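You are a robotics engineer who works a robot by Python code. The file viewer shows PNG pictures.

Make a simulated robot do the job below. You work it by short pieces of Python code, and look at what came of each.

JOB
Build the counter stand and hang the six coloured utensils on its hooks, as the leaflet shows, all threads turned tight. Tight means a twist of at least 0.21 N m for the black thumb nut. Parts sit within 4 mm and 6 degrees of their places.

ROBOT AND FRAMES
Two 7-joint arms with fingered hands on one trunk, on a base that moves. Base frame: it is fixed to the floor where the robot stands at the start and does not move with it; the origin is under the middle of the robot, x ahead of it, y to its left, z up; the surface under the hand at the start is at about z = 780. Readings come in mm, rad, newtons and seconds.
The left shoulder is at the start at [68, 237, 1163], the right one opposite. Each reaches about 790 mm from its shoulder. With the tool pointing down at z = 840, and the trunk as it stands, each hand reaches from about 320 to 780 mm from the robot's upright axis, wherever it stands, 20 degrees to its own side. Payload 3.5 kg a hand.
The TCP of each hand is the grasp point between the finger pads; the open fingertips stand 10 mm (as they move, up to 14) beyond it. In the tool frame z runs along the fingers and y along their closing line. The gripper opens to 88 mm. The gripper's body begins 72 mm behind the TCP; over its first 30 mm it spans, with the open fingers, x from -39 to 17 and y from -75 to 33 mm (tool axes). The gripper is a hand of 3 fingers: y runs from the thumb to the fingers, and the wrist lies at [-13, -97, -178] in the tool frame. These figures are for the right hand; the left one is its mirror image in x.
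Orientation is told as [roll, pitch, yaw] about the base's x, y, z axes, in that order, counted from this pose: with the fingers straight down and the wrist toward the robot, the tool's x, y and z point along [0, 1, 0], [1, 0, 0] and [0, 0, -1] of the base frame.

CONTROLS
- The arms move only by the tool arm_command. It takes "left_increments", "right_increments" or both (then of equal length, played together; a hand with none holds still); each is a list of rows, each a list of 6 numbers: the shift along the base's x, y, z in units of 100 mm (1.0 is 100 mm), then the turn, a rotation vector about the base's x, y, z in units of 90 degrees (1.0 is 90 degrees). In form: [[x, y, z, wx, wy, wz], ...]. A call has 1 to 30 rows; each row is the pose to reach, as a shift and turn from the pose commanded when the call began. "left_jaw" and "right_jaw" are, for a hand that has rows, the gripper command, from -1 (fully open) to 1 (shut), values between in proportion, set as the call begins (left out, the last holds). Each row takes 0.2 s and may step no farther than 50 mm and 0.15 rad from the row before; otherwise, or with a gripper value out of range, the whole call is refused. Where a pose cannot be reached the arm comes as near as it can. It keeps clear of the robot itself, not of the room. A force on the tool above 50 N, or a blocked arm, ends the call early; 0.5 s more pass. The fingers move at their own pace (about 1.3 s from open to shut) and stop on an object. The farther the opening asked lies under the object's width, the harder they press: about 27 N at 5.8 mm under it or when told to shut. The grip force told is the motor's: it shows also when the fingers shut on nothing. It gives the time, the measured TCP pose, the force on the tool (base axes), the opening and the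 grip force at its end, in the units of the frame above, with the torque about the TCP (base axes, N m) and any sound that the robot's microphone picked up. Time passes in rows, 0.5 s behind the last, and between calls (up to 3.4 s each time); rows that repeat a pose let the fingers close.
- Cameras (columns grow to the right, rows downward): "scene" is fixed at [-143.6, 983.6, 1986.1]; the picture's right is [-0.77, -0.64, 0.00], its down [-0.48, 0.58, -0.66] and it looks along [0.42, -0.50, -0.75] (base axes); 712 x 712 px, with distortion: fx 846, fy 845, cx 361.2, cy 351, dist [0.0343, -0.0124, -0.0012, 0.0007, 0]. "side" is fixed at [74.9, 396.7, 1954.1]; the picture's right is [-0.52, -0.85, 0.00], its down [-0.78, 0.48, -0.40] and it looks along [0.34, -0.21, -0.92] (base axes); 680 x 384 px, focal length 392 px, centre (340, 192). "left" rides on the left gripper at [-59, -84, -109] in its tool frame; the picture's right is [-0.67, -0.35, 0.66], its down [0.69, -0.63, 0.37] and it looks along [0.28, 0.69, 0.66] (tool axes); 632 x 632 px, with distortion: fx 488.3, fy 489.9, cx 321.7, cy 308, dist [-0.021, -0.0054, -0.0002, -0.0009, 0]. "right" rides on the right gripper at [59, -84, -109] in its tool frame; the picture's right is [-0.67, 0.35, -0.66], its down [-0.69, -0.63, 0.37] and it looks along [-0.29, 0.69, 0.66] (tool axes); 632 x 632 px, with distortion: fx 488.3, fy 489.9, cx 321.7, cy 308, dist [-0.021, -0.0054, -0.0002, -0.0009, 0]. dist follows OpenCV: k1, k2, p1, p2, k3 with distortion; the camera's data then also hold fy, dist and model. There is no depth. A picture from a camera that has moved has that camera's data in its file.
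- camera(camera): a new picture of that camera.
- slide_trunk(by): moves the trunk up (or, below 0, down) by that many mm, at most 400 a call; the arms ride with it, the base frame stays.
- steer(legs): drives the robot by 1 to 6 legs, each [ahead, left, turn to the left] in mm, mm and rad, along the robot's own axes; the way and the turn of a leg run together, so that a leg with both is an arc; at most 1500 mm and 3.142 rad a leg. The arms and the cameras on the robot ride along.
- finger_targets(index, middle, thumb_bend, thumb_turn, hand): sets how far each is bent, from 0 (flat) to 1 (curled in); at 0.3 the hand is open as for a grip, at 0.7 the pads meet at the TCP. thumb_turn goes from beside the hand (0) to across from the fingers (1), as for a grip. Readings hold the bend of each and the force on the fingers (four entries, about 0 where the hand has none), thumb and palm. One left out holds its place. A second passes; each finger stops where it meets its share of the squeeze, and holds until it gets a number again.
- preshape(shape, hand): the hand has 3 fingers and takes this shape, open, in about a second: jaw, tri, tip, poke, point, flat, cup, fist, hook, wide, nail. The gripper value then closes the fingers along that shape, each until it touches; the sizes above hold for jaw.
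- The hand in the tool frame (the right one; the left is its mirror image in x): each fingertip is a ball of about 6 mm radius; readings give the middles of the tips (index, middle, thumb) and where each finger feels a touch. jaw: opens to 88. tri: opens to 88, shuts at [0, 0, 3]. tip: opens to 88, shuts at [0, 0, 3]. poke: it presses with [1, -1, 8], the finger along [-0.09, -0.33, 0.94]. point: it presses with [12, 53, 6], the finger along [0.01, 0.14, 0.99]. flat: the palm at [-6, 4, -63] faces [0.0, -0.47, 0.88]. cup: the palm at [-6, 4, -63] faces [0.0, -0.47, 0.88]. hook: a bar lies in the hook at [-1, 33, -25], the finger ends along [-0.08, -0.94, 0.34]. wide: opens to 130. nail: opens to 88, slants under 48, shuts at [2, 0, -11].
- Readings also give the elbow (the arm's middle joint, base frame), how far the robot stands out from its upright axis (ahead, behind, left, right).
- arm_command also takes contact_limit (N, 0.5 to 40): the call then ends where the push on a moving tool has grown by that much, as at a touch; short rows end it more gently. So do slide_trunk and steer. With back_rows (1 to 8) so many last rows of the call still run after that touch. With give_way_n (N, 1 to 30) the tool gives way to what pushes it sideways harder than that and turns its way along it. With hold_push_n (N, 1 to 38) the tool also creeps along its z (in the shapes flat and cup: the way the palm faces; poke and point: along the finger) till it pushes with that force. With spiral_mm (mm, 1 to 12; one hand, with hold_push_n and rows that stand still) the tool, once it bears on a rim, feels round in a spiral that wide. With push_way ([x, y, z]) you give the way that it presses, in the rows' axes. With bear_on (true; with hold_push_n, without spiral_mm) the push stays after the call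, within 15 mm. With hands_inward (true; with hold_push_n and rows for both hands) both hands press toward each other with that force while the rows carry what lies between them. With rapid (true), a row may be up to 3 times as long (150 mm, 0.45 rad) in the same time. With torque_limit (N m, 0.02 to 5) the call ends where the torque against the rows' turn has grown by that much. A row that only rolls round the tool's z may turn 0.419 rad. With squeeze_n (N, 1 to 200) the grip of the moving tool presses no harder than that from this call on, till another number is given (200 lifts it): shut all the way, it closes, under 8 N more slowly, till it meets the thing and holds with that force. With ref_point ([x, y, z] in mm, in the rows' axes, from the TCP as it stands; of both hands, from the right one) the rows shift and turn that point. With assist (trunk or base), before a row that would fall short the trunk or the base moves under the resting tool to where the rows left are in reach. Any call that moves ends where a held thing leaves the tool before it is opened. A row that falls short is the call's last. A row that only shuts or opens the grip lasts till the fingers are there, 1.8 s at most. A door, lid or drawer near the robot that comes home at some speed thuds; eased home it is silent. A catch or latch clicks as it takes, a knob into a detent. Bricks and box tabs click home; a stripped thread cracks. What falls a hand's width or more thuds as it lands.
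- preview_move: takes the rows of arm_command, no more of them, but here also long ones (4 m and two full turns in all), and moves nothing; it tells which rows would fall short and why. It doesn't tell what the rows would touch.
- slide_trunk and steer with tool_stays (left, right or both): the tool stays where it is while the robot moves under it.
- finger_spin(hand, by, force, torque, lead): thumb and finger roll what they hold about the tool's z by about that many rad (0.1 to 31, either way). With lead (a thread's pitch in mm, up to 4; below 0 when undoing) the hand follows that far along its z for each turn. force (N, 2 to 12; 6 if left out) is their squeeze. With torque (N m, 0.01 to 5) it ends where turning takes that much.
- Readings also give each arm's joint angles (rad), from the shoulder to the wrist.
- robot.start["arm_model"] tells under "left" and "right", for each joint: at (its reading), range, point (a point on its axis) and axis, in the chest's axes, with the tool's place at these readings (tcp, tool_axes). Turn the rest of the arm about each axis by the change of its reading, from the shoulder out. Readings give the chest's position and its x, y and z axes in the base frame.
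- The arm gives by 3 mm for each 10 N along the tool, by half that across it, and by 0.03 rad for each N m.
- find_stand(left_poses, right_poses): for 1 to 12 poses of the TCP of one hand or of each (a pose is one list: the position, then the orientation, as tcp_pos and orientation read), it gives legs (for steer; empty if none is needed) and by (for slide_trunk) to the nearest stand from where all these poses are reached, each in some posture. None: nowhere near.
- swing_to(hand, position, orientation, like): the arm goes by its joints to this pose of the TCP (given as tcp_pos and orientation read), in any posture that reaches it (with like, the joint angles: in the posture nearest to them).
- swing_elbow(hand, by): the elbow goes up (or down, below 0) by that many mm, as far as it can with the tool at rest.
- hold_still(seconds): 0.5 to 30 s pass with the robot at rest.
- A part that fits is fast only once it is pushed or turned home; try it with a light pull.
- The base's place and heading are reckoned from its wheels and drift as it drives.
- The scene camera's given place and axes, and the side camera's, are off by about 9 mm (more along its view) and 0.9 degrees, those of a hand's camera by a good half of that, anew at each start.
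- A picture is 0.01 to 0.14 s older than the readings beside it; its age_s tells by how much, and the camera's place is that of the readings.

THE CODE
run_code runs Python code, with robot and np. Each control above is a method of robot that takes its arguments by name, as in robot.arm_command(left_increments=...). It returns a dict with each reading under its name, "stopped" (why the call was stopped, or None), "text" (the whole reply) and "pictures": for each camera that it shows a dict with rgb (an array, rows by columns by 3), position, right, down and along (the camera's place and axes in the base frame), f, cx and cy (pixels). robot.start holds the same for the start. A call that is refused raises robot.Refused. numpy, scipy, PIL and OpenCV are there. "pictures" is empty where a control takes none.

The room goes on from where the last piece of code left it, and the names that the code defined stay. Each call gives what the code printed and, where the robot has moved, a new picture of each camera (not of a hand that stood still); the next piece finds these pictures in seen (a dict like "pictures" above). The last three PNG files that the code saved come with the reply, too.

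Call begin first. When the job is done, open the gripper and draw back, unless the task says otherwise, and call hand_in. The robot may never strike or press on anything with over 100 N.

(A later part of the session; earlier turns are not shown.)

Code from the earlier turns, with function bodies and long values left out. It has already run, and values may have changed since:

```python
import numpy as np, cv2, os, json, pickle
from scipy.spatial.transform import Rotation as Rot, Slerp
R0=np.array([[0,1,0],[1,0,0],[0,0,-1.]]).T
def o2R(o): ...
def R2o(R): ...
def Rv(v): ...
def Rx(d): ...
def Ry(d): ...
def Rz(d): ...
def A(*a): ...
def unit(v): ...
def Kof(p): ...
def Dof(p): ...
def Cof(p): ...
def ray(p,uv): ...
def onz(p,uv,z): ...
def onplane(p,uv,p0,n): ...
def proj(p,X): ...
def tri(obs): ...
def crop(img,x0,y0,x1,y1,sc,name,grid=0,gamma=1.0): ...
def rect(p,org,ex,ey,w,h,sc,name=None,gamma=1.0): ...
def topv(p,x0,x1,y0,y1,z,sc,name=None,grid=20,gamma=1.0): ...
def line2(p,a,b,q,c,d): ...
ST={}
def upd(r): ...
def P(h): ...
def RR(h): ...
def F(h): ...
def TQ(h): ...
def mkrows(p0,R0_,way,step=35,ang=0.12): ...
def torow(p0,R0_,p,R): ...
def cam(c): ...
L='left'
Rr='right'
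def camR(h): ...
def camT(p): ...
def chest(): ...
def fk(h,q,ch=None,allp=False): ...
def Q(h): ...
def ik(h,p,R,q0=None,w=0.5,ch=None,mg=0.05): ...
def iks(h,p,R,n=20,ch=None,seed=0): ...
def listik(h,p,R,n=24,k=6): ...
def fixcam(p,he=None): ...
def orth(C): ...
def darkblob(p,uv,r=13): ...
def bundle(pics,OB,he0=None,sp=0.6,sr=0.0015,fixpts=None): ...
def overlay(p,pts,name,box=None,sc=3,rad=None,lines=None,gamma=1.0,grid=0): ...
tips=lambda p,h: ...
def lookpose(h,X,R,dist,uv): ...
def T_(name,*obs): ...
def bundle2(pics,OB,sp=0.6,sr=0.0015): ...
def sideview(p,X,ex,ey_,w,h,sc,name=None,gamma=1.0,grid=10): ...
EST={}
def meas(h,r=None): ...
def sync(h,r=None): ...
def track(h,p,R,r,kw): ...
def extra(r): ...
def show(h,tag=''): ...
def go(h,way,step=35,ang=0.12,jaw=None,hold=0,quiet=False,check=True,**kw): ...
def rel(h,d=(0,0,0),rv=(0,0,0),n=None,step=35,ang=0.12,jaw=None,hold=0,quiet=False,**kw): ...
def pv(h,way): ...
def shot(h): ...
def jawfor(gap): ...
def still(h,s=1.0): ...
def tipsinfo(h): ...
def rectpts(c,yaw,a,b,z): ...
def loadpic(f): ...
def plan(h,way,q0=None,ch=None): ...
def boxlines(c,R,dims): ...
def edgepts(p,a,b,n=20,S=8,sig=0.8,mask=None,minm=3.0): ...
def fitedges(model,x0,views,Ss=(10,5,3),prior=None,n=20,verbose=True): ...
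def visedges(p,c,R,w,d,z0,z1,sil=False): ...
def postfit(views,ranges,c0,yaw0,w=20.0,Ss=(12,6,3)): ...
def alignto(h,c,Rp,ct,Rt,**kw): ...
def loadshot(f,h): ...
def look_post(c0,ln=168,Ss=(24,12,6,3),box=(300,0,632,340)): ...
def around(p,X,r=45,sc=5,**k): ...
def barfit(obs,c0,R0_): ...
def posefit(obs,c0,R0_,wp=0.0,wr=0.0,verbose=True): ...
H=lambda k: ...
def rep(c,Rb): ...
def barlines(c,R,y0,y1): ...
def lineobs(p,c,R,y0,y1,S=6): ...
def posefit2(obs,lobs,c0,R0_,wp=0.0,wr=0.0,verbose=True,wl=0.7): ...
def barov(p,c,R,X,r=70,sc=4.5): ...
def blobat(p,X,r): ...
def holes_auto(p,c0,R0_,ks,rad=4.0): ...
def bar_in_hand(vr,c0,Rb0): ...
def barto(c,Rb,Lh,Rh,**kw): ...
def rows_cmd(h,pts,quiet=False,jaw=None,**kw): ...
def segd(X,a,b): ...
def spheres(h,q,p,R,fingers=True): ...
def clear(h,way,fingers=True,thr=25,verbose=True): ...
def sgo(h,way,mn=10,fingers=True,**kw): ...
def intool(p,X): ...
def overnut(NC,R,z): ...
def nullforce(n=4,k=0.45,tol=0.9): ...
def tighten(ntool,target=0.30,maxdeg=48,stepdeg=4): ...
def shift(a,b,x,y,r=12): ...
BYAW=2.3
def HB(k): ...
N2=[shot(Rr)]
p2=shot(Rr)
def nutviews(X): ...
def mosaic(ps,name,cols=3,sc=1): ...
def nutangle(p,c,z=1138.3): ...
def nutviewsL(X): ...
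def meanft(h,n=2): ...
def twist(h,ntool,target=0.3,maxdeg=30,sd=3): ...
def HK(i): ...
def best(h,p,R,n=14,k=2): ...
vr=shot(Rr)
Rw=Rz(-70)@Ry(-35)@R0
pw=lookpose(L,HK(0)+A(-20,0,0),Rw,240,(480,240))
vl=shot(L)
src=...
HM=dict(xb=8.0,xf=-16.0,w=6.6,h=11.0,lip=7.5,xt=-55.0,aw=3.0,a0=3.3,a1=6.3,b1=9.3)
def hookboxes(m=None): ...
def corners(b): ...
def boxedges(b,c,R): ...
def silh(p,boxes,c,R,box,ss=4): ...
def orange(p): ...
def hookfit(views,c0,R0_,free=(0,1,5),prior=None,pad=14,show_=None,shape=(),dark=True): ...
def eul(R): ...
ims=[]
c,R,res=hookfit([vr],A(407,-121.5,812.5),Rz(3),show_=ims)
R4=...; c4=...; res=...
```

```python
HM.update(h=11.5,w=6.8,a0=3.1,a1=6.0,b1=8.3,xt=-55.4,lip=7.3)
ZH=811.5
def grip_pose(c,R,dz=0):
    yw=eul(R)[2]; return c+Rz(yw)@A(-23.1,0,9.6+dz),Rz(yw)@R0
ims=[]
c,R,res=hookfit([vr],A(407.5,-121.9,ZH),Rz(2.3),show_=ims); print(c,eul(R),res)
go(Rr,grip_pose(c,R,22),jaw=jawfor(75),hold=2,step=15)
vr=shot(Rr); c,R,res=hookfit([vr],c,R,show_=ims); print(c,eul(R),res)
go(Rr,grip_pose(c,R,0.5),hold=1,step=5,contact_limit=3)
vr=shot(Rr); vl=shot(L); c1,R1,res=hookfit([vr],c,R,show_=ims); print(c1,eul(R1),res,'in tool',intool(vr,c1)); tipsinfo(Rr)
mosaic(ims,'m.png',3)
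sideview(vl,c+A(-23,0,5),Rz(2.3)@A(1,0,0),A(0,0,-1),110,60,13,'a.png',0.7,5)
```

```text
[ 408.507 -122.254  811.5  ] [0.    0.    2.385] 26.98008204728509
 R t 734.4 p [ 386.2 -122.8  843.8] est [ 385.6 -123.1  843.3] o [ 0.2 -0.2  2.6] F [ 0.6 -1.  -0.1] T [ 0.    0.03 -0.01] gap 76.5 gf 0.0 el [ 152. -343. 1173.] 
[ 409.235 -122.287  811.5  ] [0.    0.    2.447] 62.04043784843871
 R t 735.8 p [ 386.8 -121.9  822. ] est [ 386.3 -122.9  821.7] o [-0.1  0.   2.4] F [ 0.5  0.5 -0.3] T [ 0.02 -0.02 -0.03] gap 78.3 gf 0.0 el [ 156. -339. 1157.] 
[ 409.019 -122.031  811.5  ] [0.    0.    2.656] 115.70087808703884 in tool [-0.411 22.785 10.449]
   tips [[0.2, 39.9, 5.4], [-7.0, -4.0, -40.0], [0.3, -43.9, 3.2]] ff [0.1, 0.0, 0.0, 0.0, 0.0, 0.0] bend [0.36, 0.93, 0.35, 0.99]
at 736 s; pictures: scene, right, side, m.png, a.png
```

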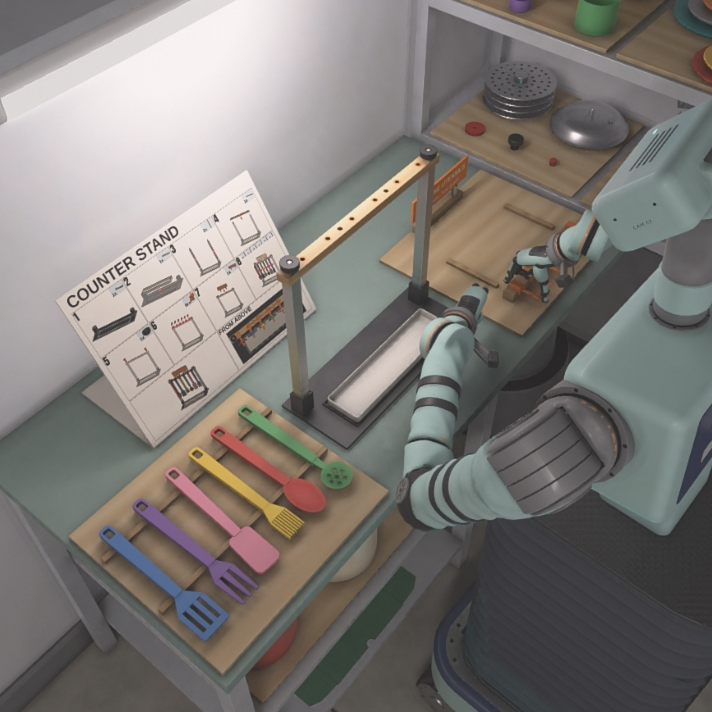

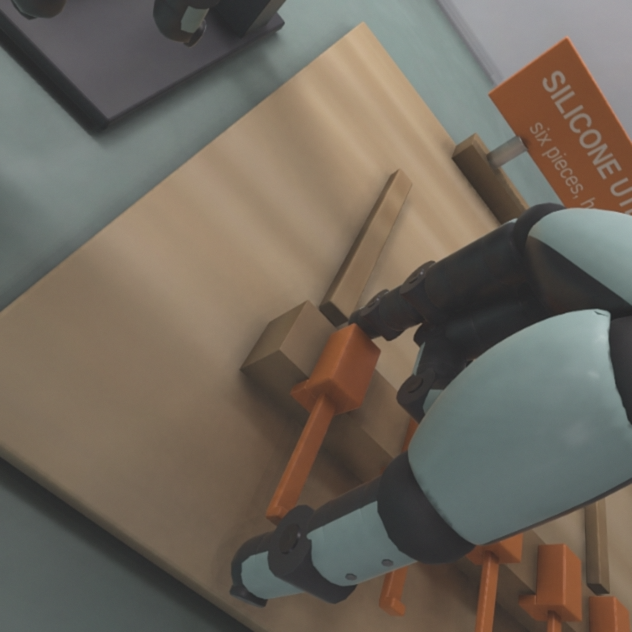

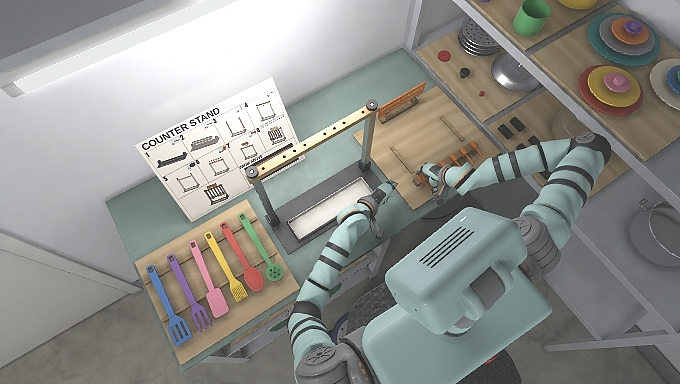

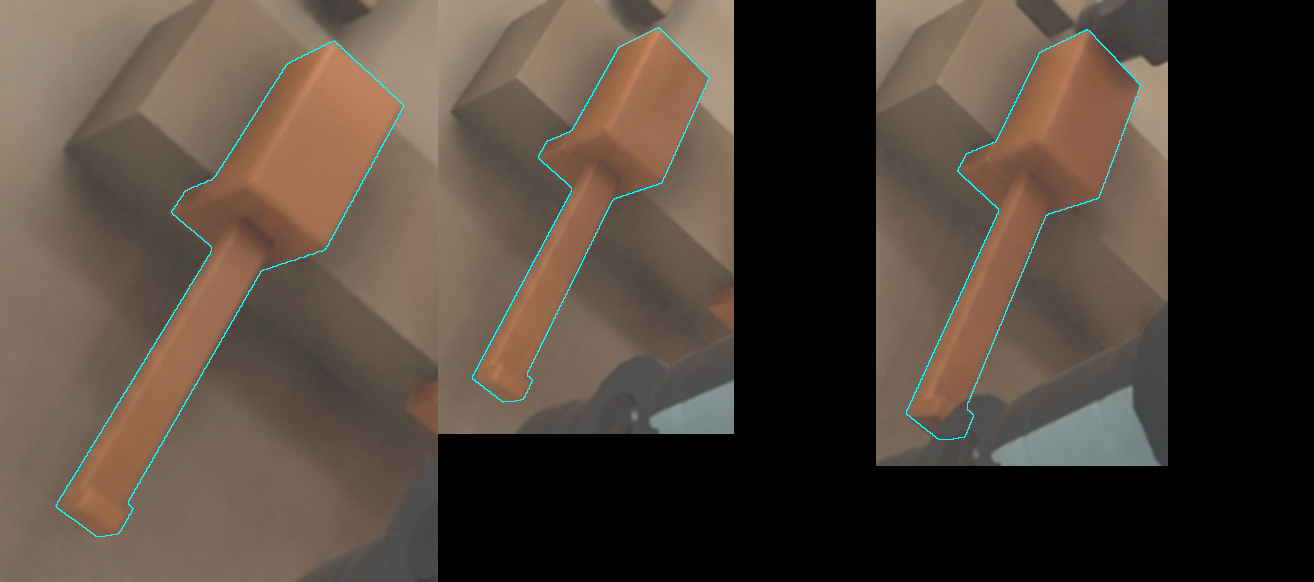

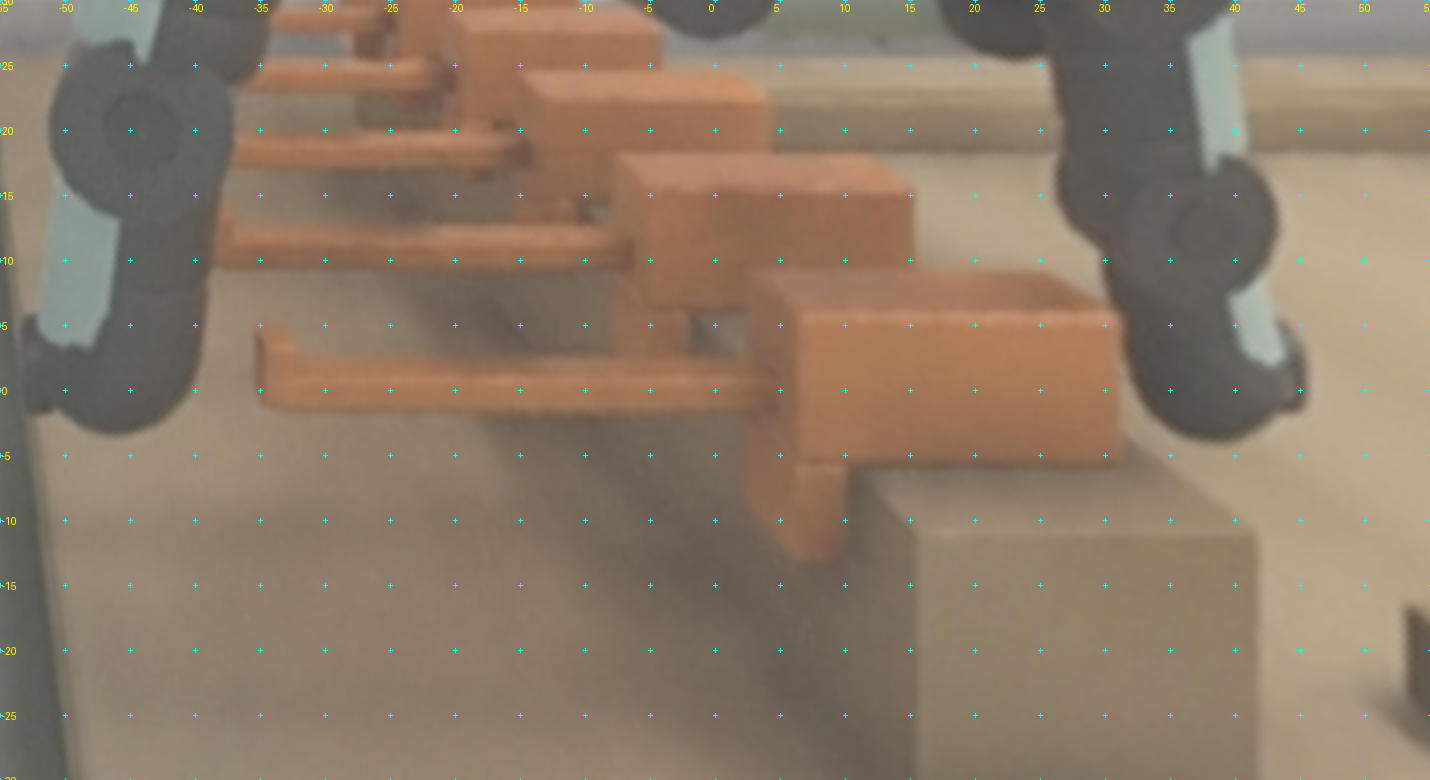

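```python
rel(Rr,(0,0,0),n=1,hold=6,jaw=1,squeeze_n=6); tipsinfo(Rr); print(ST.get('right_touch'))
vr=shot(Rr); vl=shot(L); ims=[]
c2,R2,res=hookfit([vr],c1,R1,show_=ims); print(c2,eul(R2),res,'in tool',intool(vr,c2))
mosaic(ims+[crop(vr,200,290,420,620,2,None,0,0.7)],'m.png',3)
sideview(vl,c+A(-23,0,5),Rz(2.3)@A(1,0,0),A(0,0,-1),110,60,13,'a.png',0.7,5)
```

```text
R t 737.9 p [ 386.9 -121.8  822.2] est [ 386.5 -122.6  821.8] o [-0.1  0.   2.4] F [ 0.1  0.4 -0.1] T [ 0.01 -0.05  0.  ] gap 70.9 gf 5.9 el [ 156. -339. 1157.] 
   tips [[-0.9, 37.4, 5.2], [-7.8, -3.7, -48.4], [1.1, -37.6, 1.8]] ff [4.6, 0.1, 0.1, 0.1, 4.3, 0.0] bend [0.38, 1.0, 0.41, 1.0]
[[0.9, 31.6, -1.6], None, [-0.1, -32.9, 3.0]]
[ 409.203 -121.758  811.5  ] [0.    0.    3.225] 128.46253210691634 in tool [-0.313 22.834 10.626]
at 738 s; pictures: scene, right, side, m.png, a.png
```

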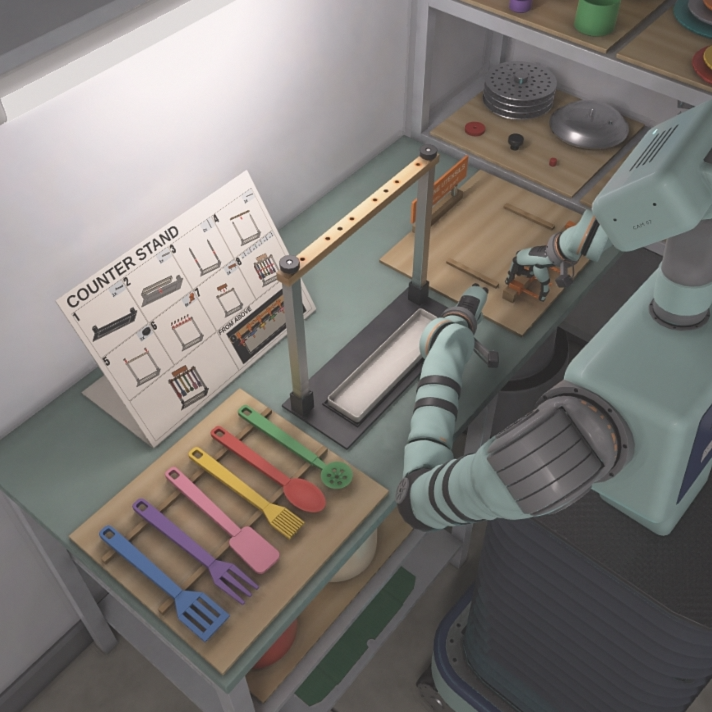

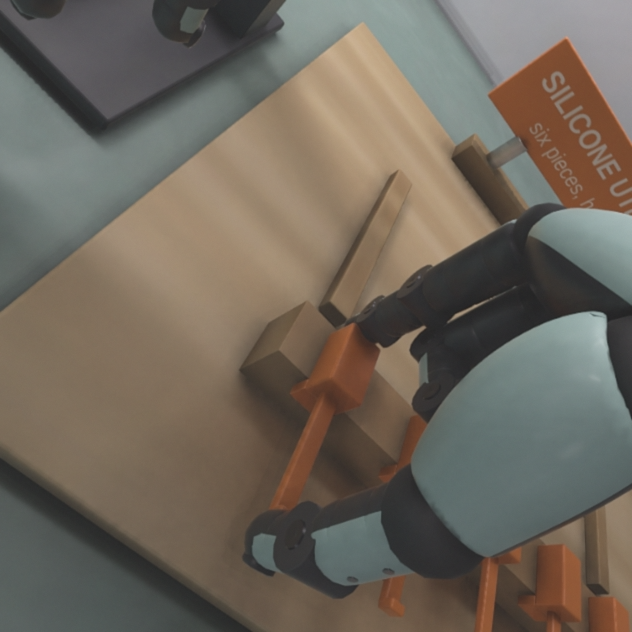

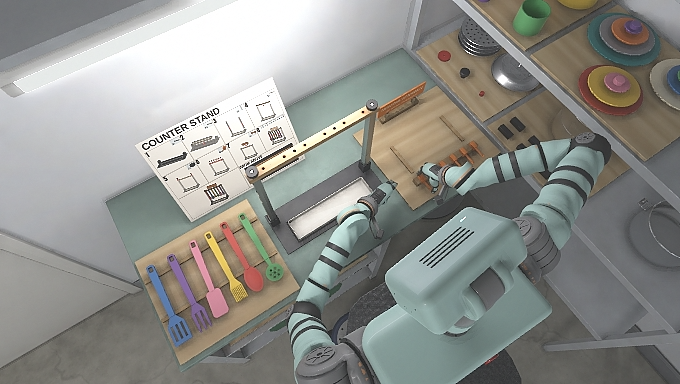

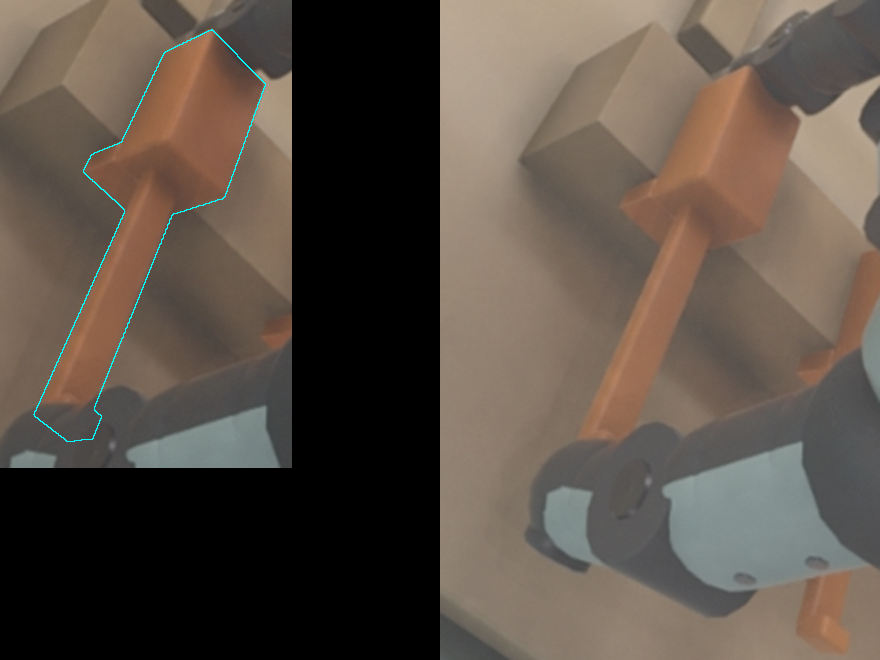

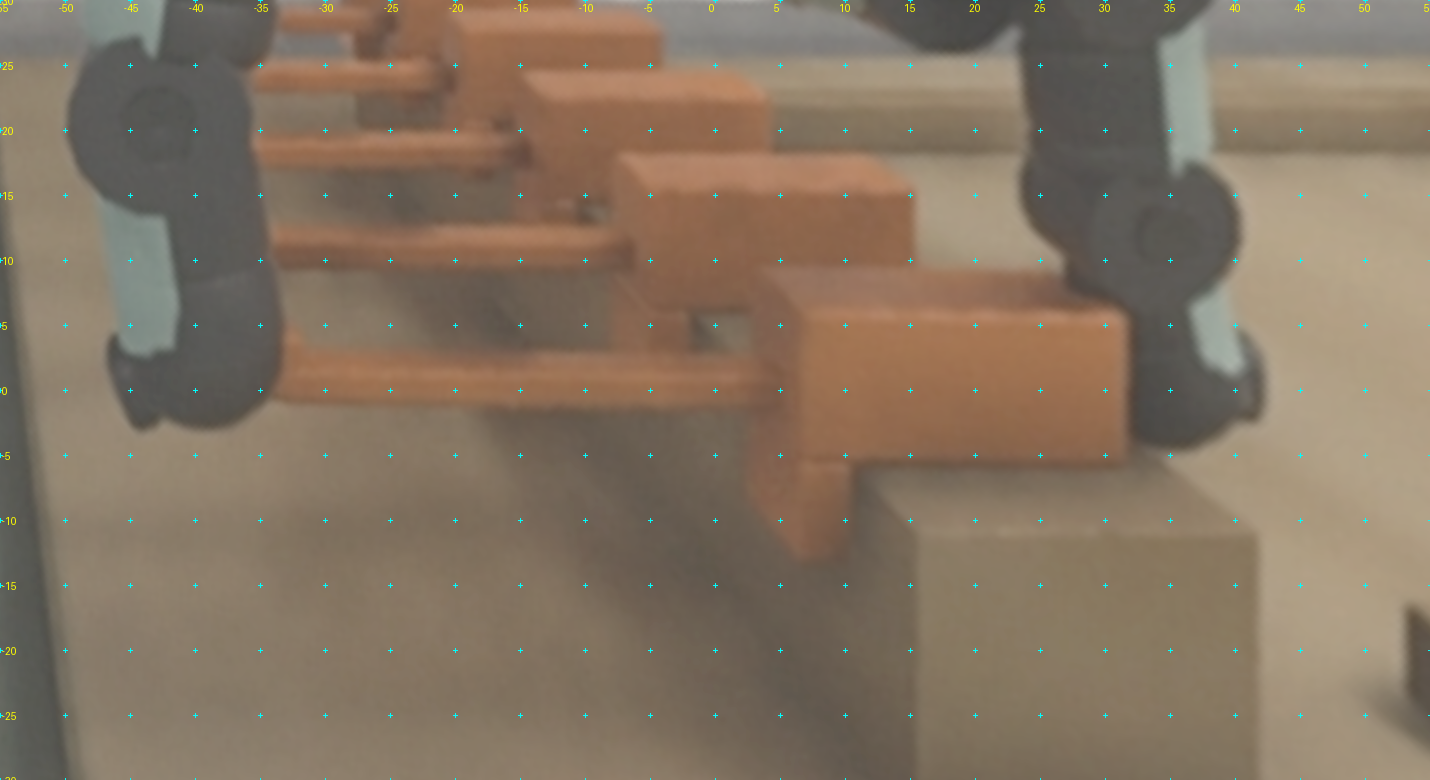

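```python
rel(Rr,(0,0,8),n=4,contact_limit=3); tipsinfo(Rr)
vl1=shot(L)
if not ST['stopped']:
    rel(Rr,(0,0,20),n=5,contact_limit=3); tipsinfo(Rr)
vr=shot(Rr); vl=shot(L); ims=[]
c3,R3,res=hookfit([vr],vr['tcp']+vr['Rm']@A(-0.3,22.8,10.6),R2,free=(0,1,2,3,4,5),show_=ims); print(c3,eul(R3),res,'in tool',intool(vr,c3))
mosaic(ims+[crop(vr,200,290,420,620,2,None,0,0.7)],'m.png',3)
mosaic([sideview(q,c+A(-23,0,15),Rz(2.3)@A(1,0,0),A(0,0,-1),110,60,11,None,0.7,5) for q in(vl1,vl)],'a.png',1)
```

```text
R t 739.0 p [ 385.3 -123.3  828.9] est [ 386.2 -122.8  829.6] o [-0.1  0.   2.4] F [-0.8 -0.4  0.4] T [ 0.03 -0.01 -0.02] gap 70.9 gf 6.3 el [ 153. -346. 1163.] 
   tips [[-0.9, 37.4, 5.2], [-7.8, -3.7, -48.4], [1.1, -37.6, 1.8]] ff [4.3, 0.0, 0.1, 0.0, 4.4, 0.1] bend [0.38, 1.0, 0.41, 1.0]
 R t 740.5 p [ 385.4 -122.3  849.3] est [ 386.  -122.7  849.5] o [-0.1  0.   2.4] F [-0.2 -0.1  0.2] T [-0.02  0.02 -0.01] gap 71.1 gf 6.1 el [ 151. -345. 1174.] 
   tips [[-0.9, 37.4, 5.2], [-7.8, -3.7, -48.4], [1.1, -37.6, 1.8]] ff [4.0, 0.0, 0.1, 0.1, 3.8, 0.0] bend [0.38, 1.0, 0.41, 1.0]
[ 410.895 -123.436  835.491] [1.683 2.346 2.378] 203.72558304789194 in tool [-1.782 25.327 14.099]
at 740 s; pictures: scene, right, side, m.png, a.png
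```

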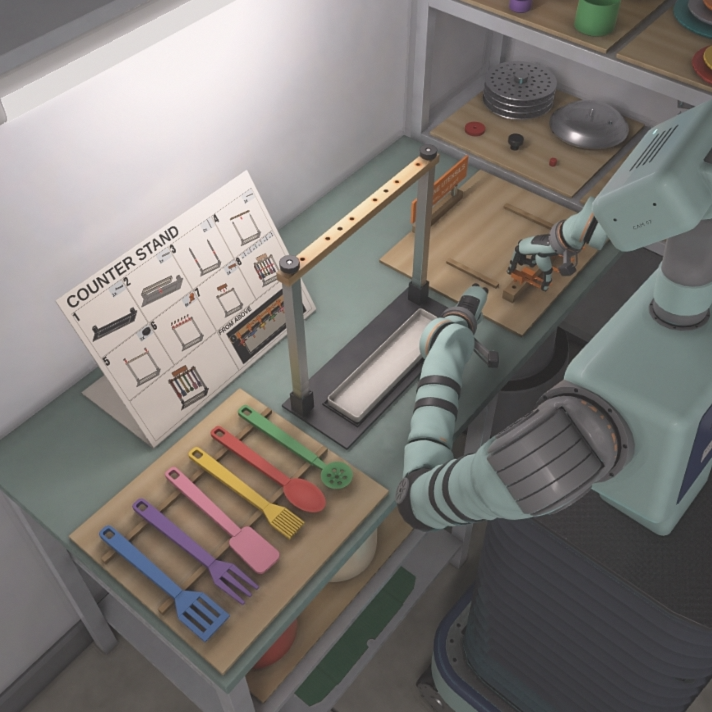

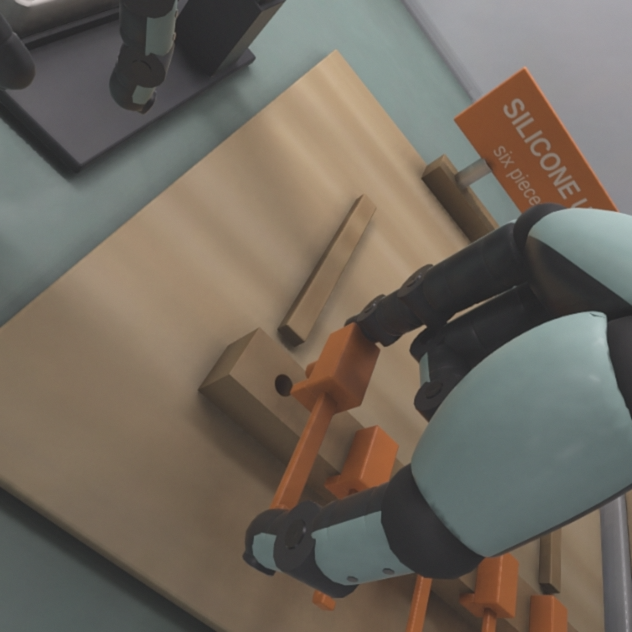

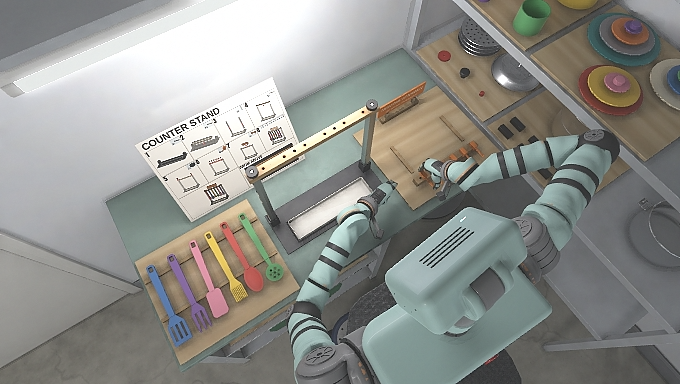

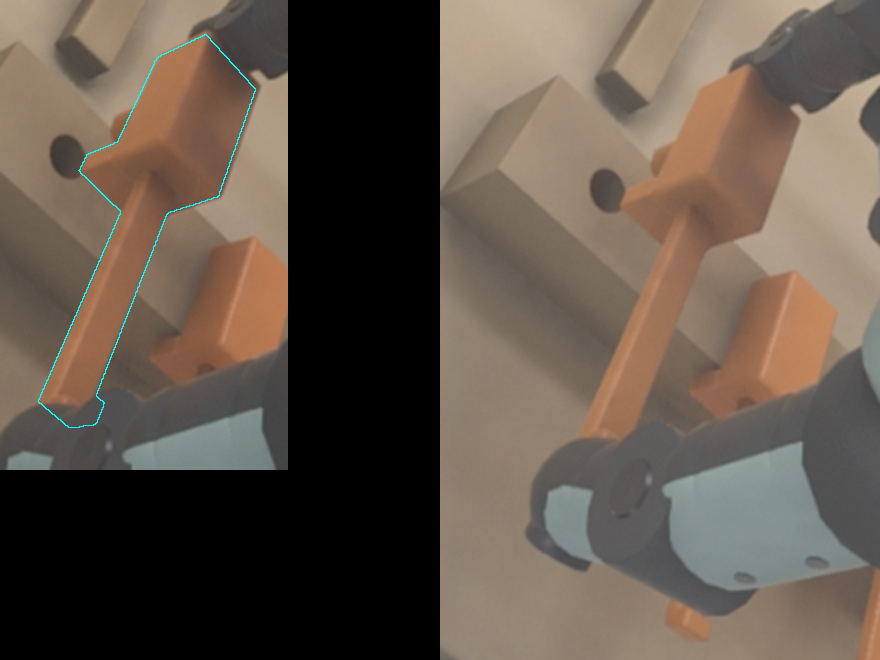

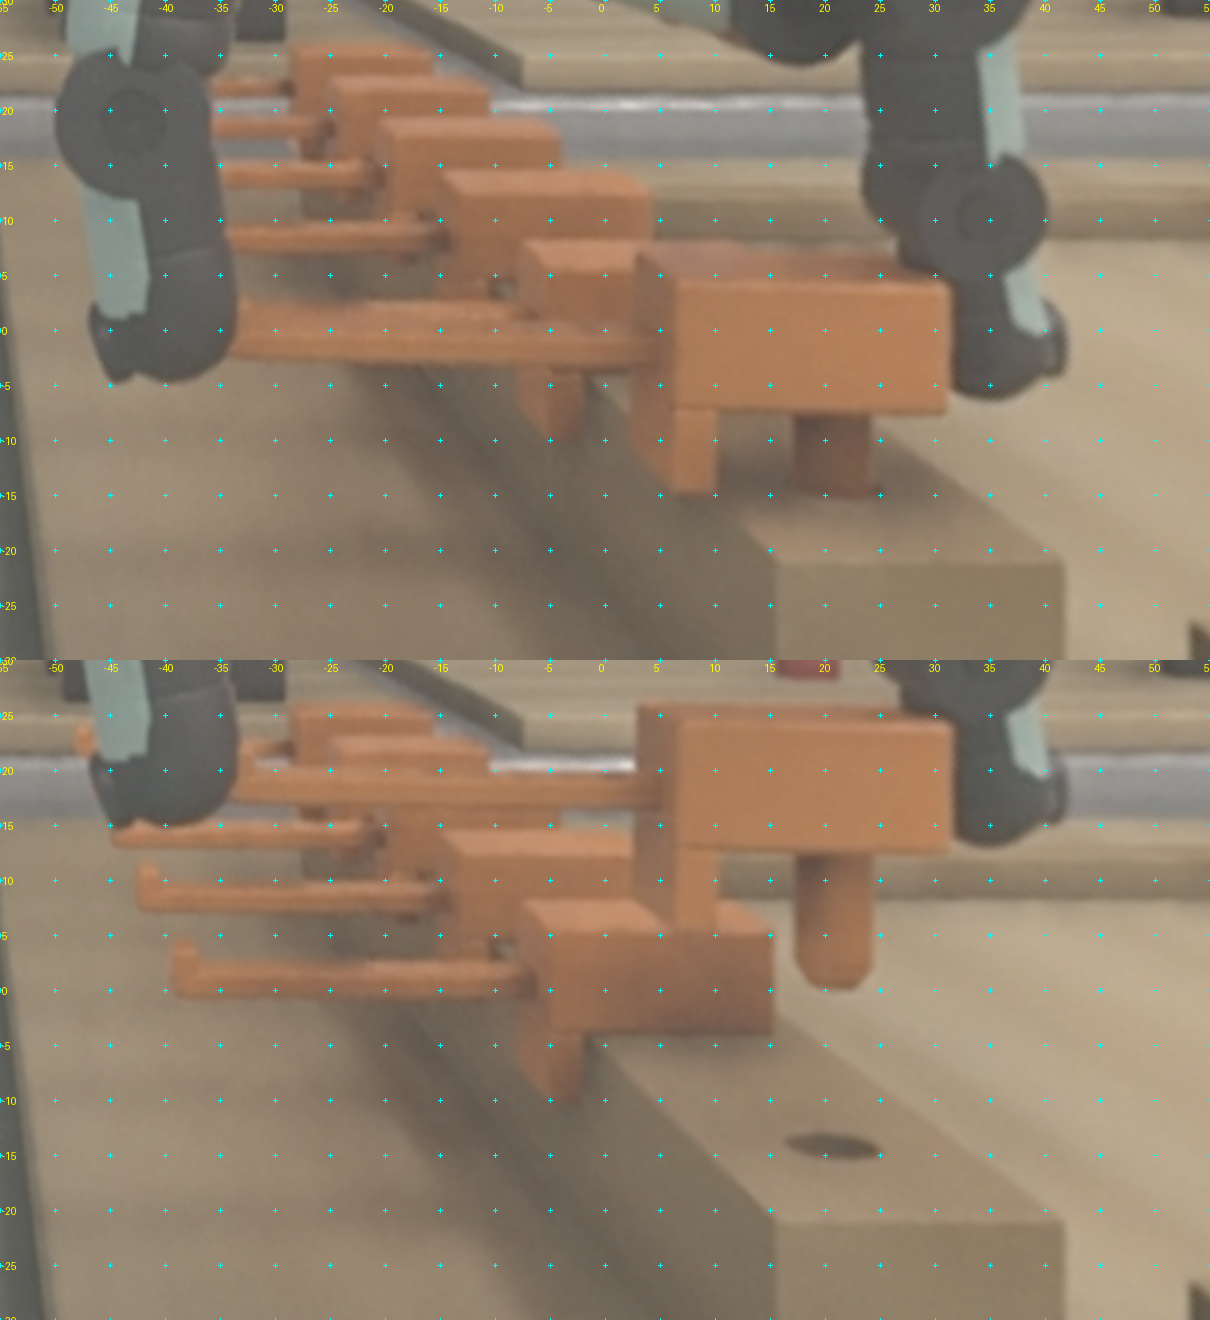

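```python
u=darkblob(vr,(283,385),11)[0]; X=onz(vr,u,ZH); print('holder hole',X,intool(vr,X))
_hb=hookboxes
def hookboxes(m=None):
    t=np.linspace(0,2*np.pi,12,endpoint=False); ring=lambda r,z:np.c_[r*np.cos(t),r*np.sin(t),np.full(12,z)]
    return _hb(m)+([np.vstack([ring(3.5,0),ring(3.5,-11.5),ring(2,-13.5)])] if PIN[0] else [])
_cor=corners
def corners(b): return b if isinstance(b,np.ndarray) else _cor(b)
PIN=[True]
rel(Rr,(0,0,40),n=3,quiet=True)
Rw=Rz(-62)@Ry(-40)@R0; pw=lookpose(L,HB(145),Rw,290,(480,240)); print(pw)
sgo(L,[(EST[L][0]+A(0,30,60),None),(A(430,200,1040),Rw),(A(450,400,1170),Rw),(pw,Rw)],hold=0)
Rh=Rz(2.3)@R0
way=[(A(440,-60,1000),Rh),(A(460,30,1170),Rh),(HB(145)+A(-22.8,-0.6,45),Rh),(HB(145)+A(-22.8,-0.6,10),Rh)]
plan(Rr,way); print(pv(Rr,way))
```

```text
holder hole [ 408.056 -121.535  811.5  ] [ 0.257 22.574 38.089]
[ 519.852  490.004 1148.72 ]
 L t 746.4 p [ 521.   490.9 1148.5] est [ 520.1  490.2 1148.7] o [  0.  -40.  -61.8] F [-0.4  0.9  0.8] T [ 0.01  0.   -0.01] gap 20.5 gf 0.0 el [ 196.  673. 1076.] 
[ 440.  -60. 1000.] [ 1.31  1.51 -1.18  2.35  1.4  -1.38  1.67] err 0.0 el [ 199. -321. 1220.] wr [ 344.  -77. 1178.]
[ 460.   30. 1170.] [ 1.85  1.25 -1.15  2.09  2.   -1.81  1.81] err 0.0 el [ 264. -251. 1296.] wr [ 364.   13. 1348.]
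[ 509.  322. 1169.] [ 2.11  0.27 -1.28  1.17  1.9  -1.84  1.9 ] err 0.0 el [ 332.   33. 1304.] wr [ 413.  305. 1346.]
[ 509.  322. 1134.] [ 2.05  0.27 -1.31  1.23  1.84 -1.8   1.94] err 0.0 el [ 339.   28. 1288.] wr [ 413.  305. 1311.]
every row is in reach
right fingertips at the last pose, as now bent (base frame): [[545.0, 323.0, 1129.0], [507.0, 314.0, 1183.0], [471.0, 320.0, 1130.0]]
at 746 s; pictures: scene, right, left, side
```

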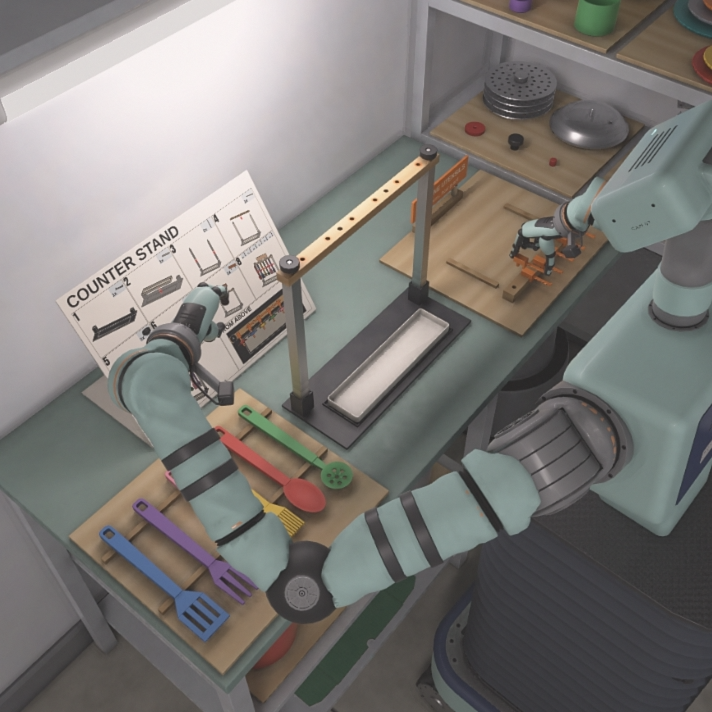

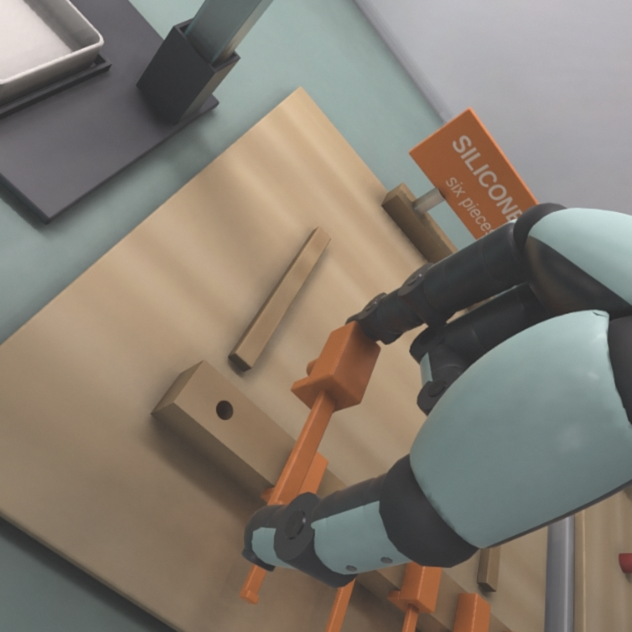

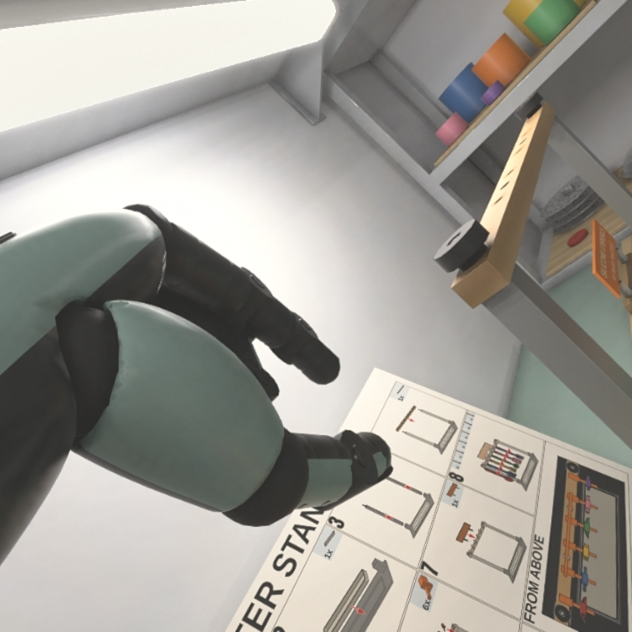

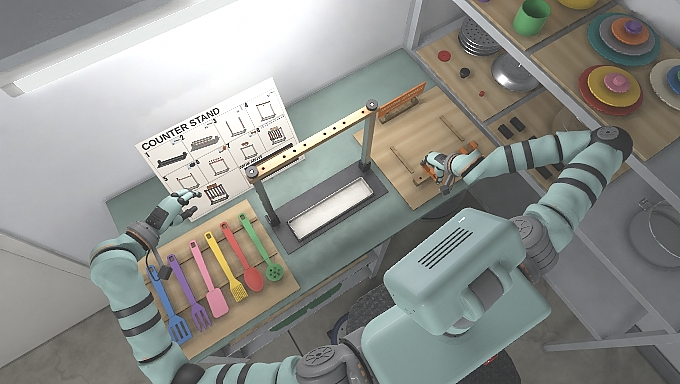

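```python
PT=A(0,22.7,10.6)
def over(k,dz,X=None,R=None):
    X=HB(k) if X is None else X; R=Rz(BYAW)@R0 if R is None else R
    return X+A(0,0,dz)-R@PT,R
sgo(Rr,[(A(440,-60,1000),Rh),(A(455,40,1175),Rh),(A(490,200,1180),Rh),over(87,32)],hold=1,step=30)
vr=shot(Rr); vl=shot(L); ims=[]
c3,R3,res=hookfit([vr],vr['tcp']+vr['Rm']@PT,Rz(2.6),free=(0,1,3,4,5),show_=ims); print(c3,eul(R3),res,'in tool',intool(vr,c3))
u=darkblob(vr,proj(vr,HB(87)),13)[0]; X=onz(vr,u,1123.6); print('hole',u,X,intool(vr,X))
def side(X,w=90,h=70,sc=10,p=None):
    p=vl if p is None else p
    n=unit(np.r_[(p['position']-X)[:2],0]); ex=np.cross(A(0,0,1),n); print('ex',ex.round(2))
    return sideview(p,X,ex,A(0,0,-1),w,h,sc,None,0.7,5)
mosaic(ims+[side(HB(87)+A(0,0,15))],'m.png',2)
```

```text
R t 751.9 p [ 510.7  263.1 1164.8] est [ 511.4  263.3 1165.8] o [-0.2  0.   2.4] F [ 0.6  0.  -0.1] T [ 0.01 -0.01  0.01] gap 74.0 gf 5.6 el [ 343.  -31. 1313.] 
[ 532.543  264.66  1155.087] [-3.495  4.263  1.62 ] 597.4168310362102 in tool [ 0.624 21.627 10.598]
hole [280.179 384.471] [ 535.742  263.543 1123.6  ] [-0.524 24.784 42.088]
ex [-0.93 -0.37  0.  ]
at 752 s; pictures: scene, right, side, m.png
```

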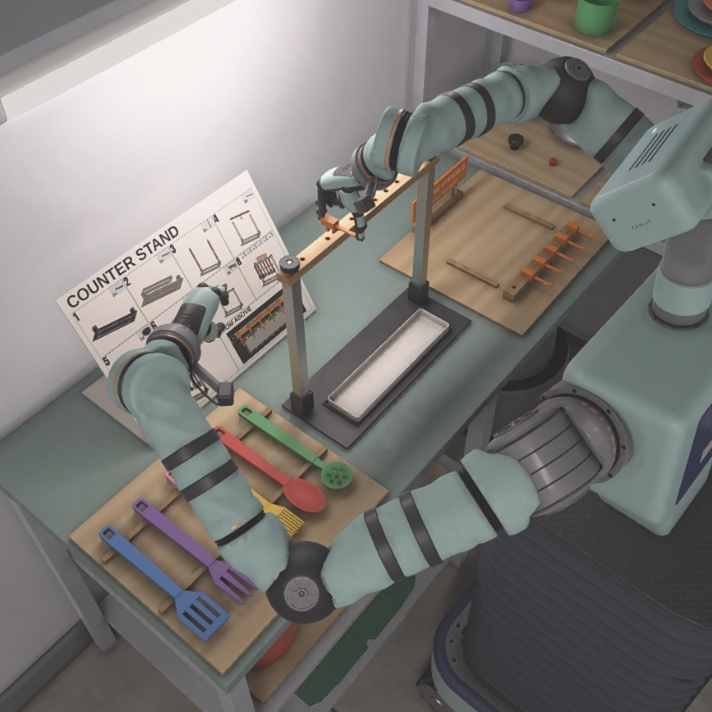

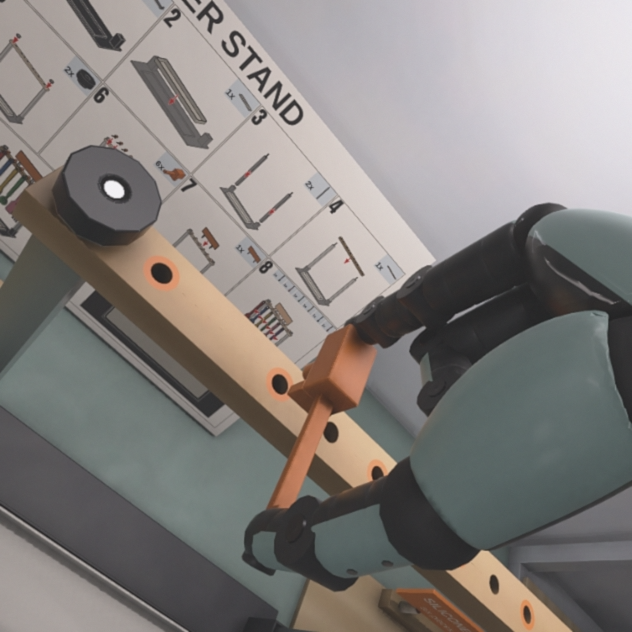

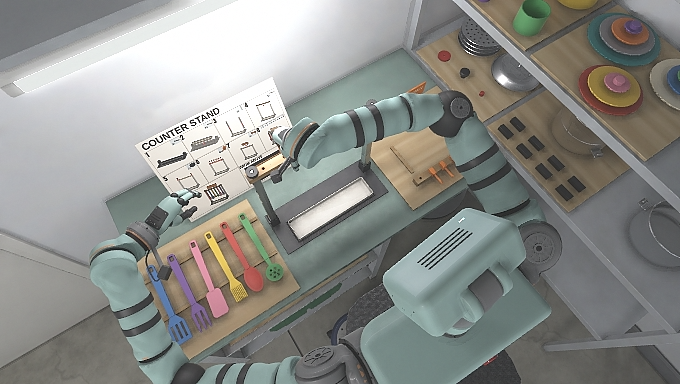

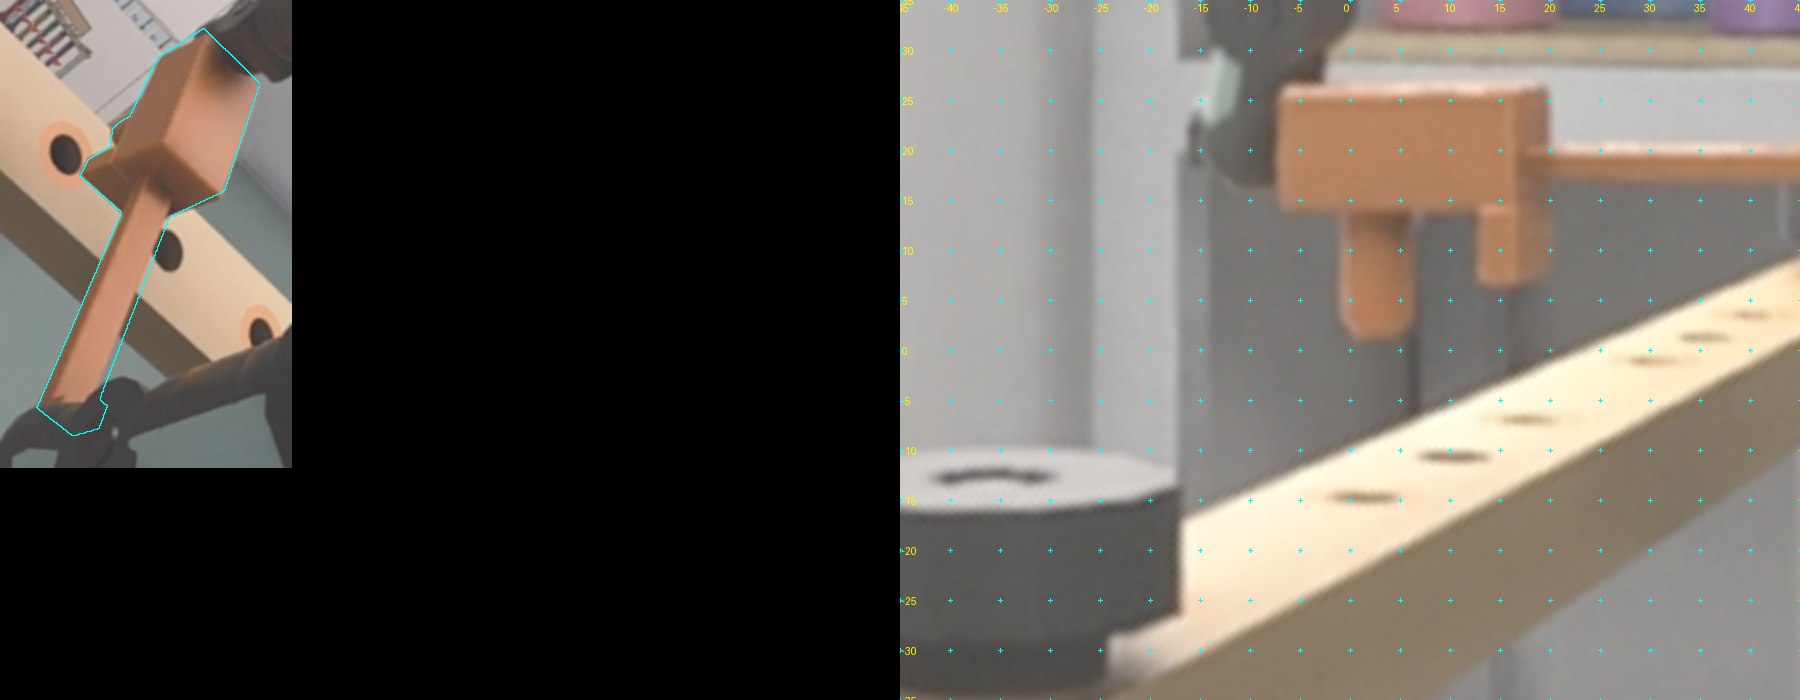

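```python
def orange(p):
    f=cv2.GaussianBlur(p['rgb'].astype(np.float32),(0,0),0.6); r,g,b=f[...,0],f[...,1],f[...,2]
    o=np.clip(((r-g)/(r+g+b+10)-p.get('th',0.085))/p.get('tw',0.06),0,1)
    return o,f
print([vr['rgb'][v,u] for u,v in[(350,370),(305,450),(320,360),(250,350),(290,380),(290,420),(330,470)]])
vr['th']=0.062; vr['tw']=0.04; ims=[]
c3,R3,res=hookfit([vr],vr['tcp']+vr['Rm']@PT,Rz(2.6),free=(0,1,3,4,5),show_=ims,pad=5); print(c3,eul(R3),res,'in tool',intool(vr,c3))
vl['nofing']=0
c4,R4,res=hookfit([vl],c3,R3,free=(0,2,4),show_=ims,pad=7); print(c4,eul(R4),res)
X=onz(vr,u,c3[2]-28.9); tip=c3+R3@A(0,0,-13.5); d=X-tip; print('hole-tip',d,d@A(-0.93,-0.37,0))
ims.append((orange(vr)[0][300:540,230:420,None]*np.ones(3)*255).astype(np.uint8))
mosaic(ims,'m.png',3)
```

```text
[array([199, 136, 109], dtype=uint8), array([195, 129,  96], dtype=uint8), array([127,  84,  62], dtype=uint8), array([206, 174, 143], dtype=uint8), array([218, 150, 112], dtype=uint8), array([183, 152, 127], dtype=uint8), array([77, 65, 52], dtype=uint8)]
[ 532.431  264.705 1155.087] [-0.318  3.194  1.782] 254.8350587190169 in tool [ 0.674 21.517 10.598]
[ 531.409  264.705 1152.911] [-0.318  0.748  1.796] 185.7320485336695
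hole-tip [  2.112   0.022 -15.421] -1.9721397564678065
at 752 s; pictures: m.png
```

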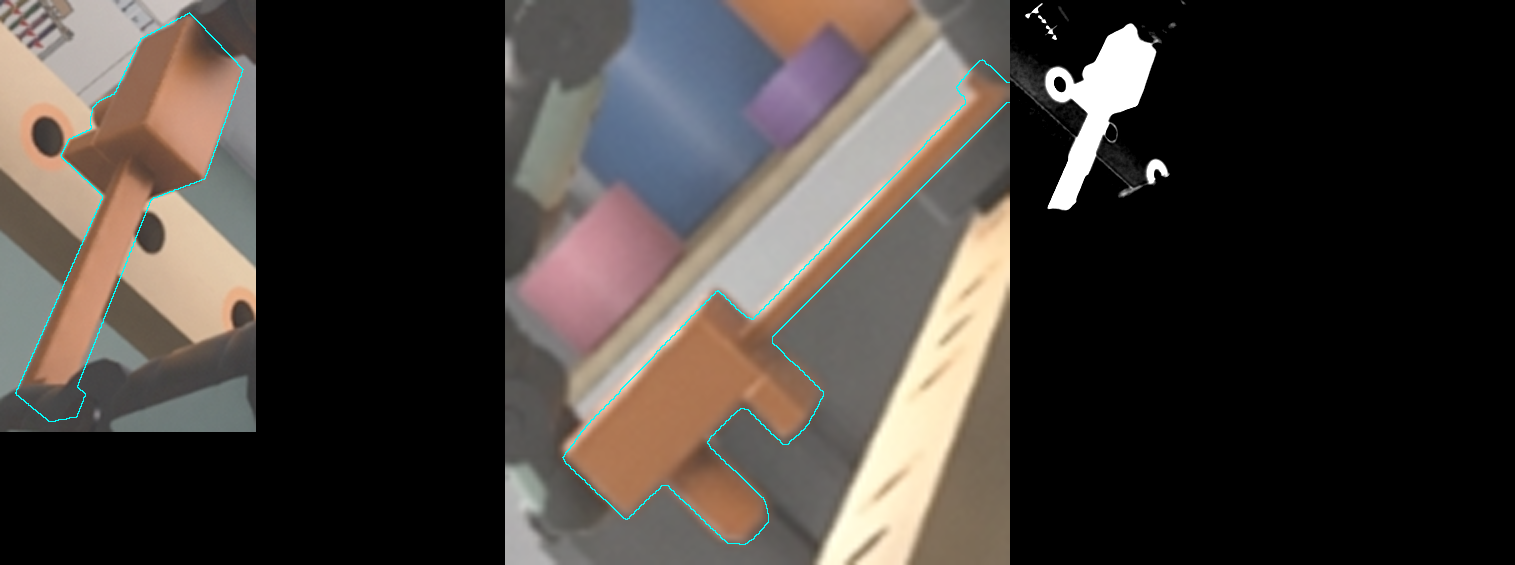

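```python
rel(Rr,(1.6,0.1,-12.5),n=3,hold=1)
vr=shot(Rr); vl=shot(L)
mosaic([crop(vr,240,300,420,480,4,None,10,0.8),side(HB(87)+A(0,0,10),60,50,14)],'m.png',2)
```

```text
R t 752.9 p [ 511.4  263.5 1151.7] est [ 512.6  263.4 1152.9] o [-0.3  0.   2.3] F [-0.9  0.  -0.5] T [-0.02 -0.02  0.  ] gap 74.5 gf 5.7 el [ 344.  -33. 1304.] 
ex [-0.93 -0.37  0.  ]
at 753 s; pictures: scene, right, side, m.png
```

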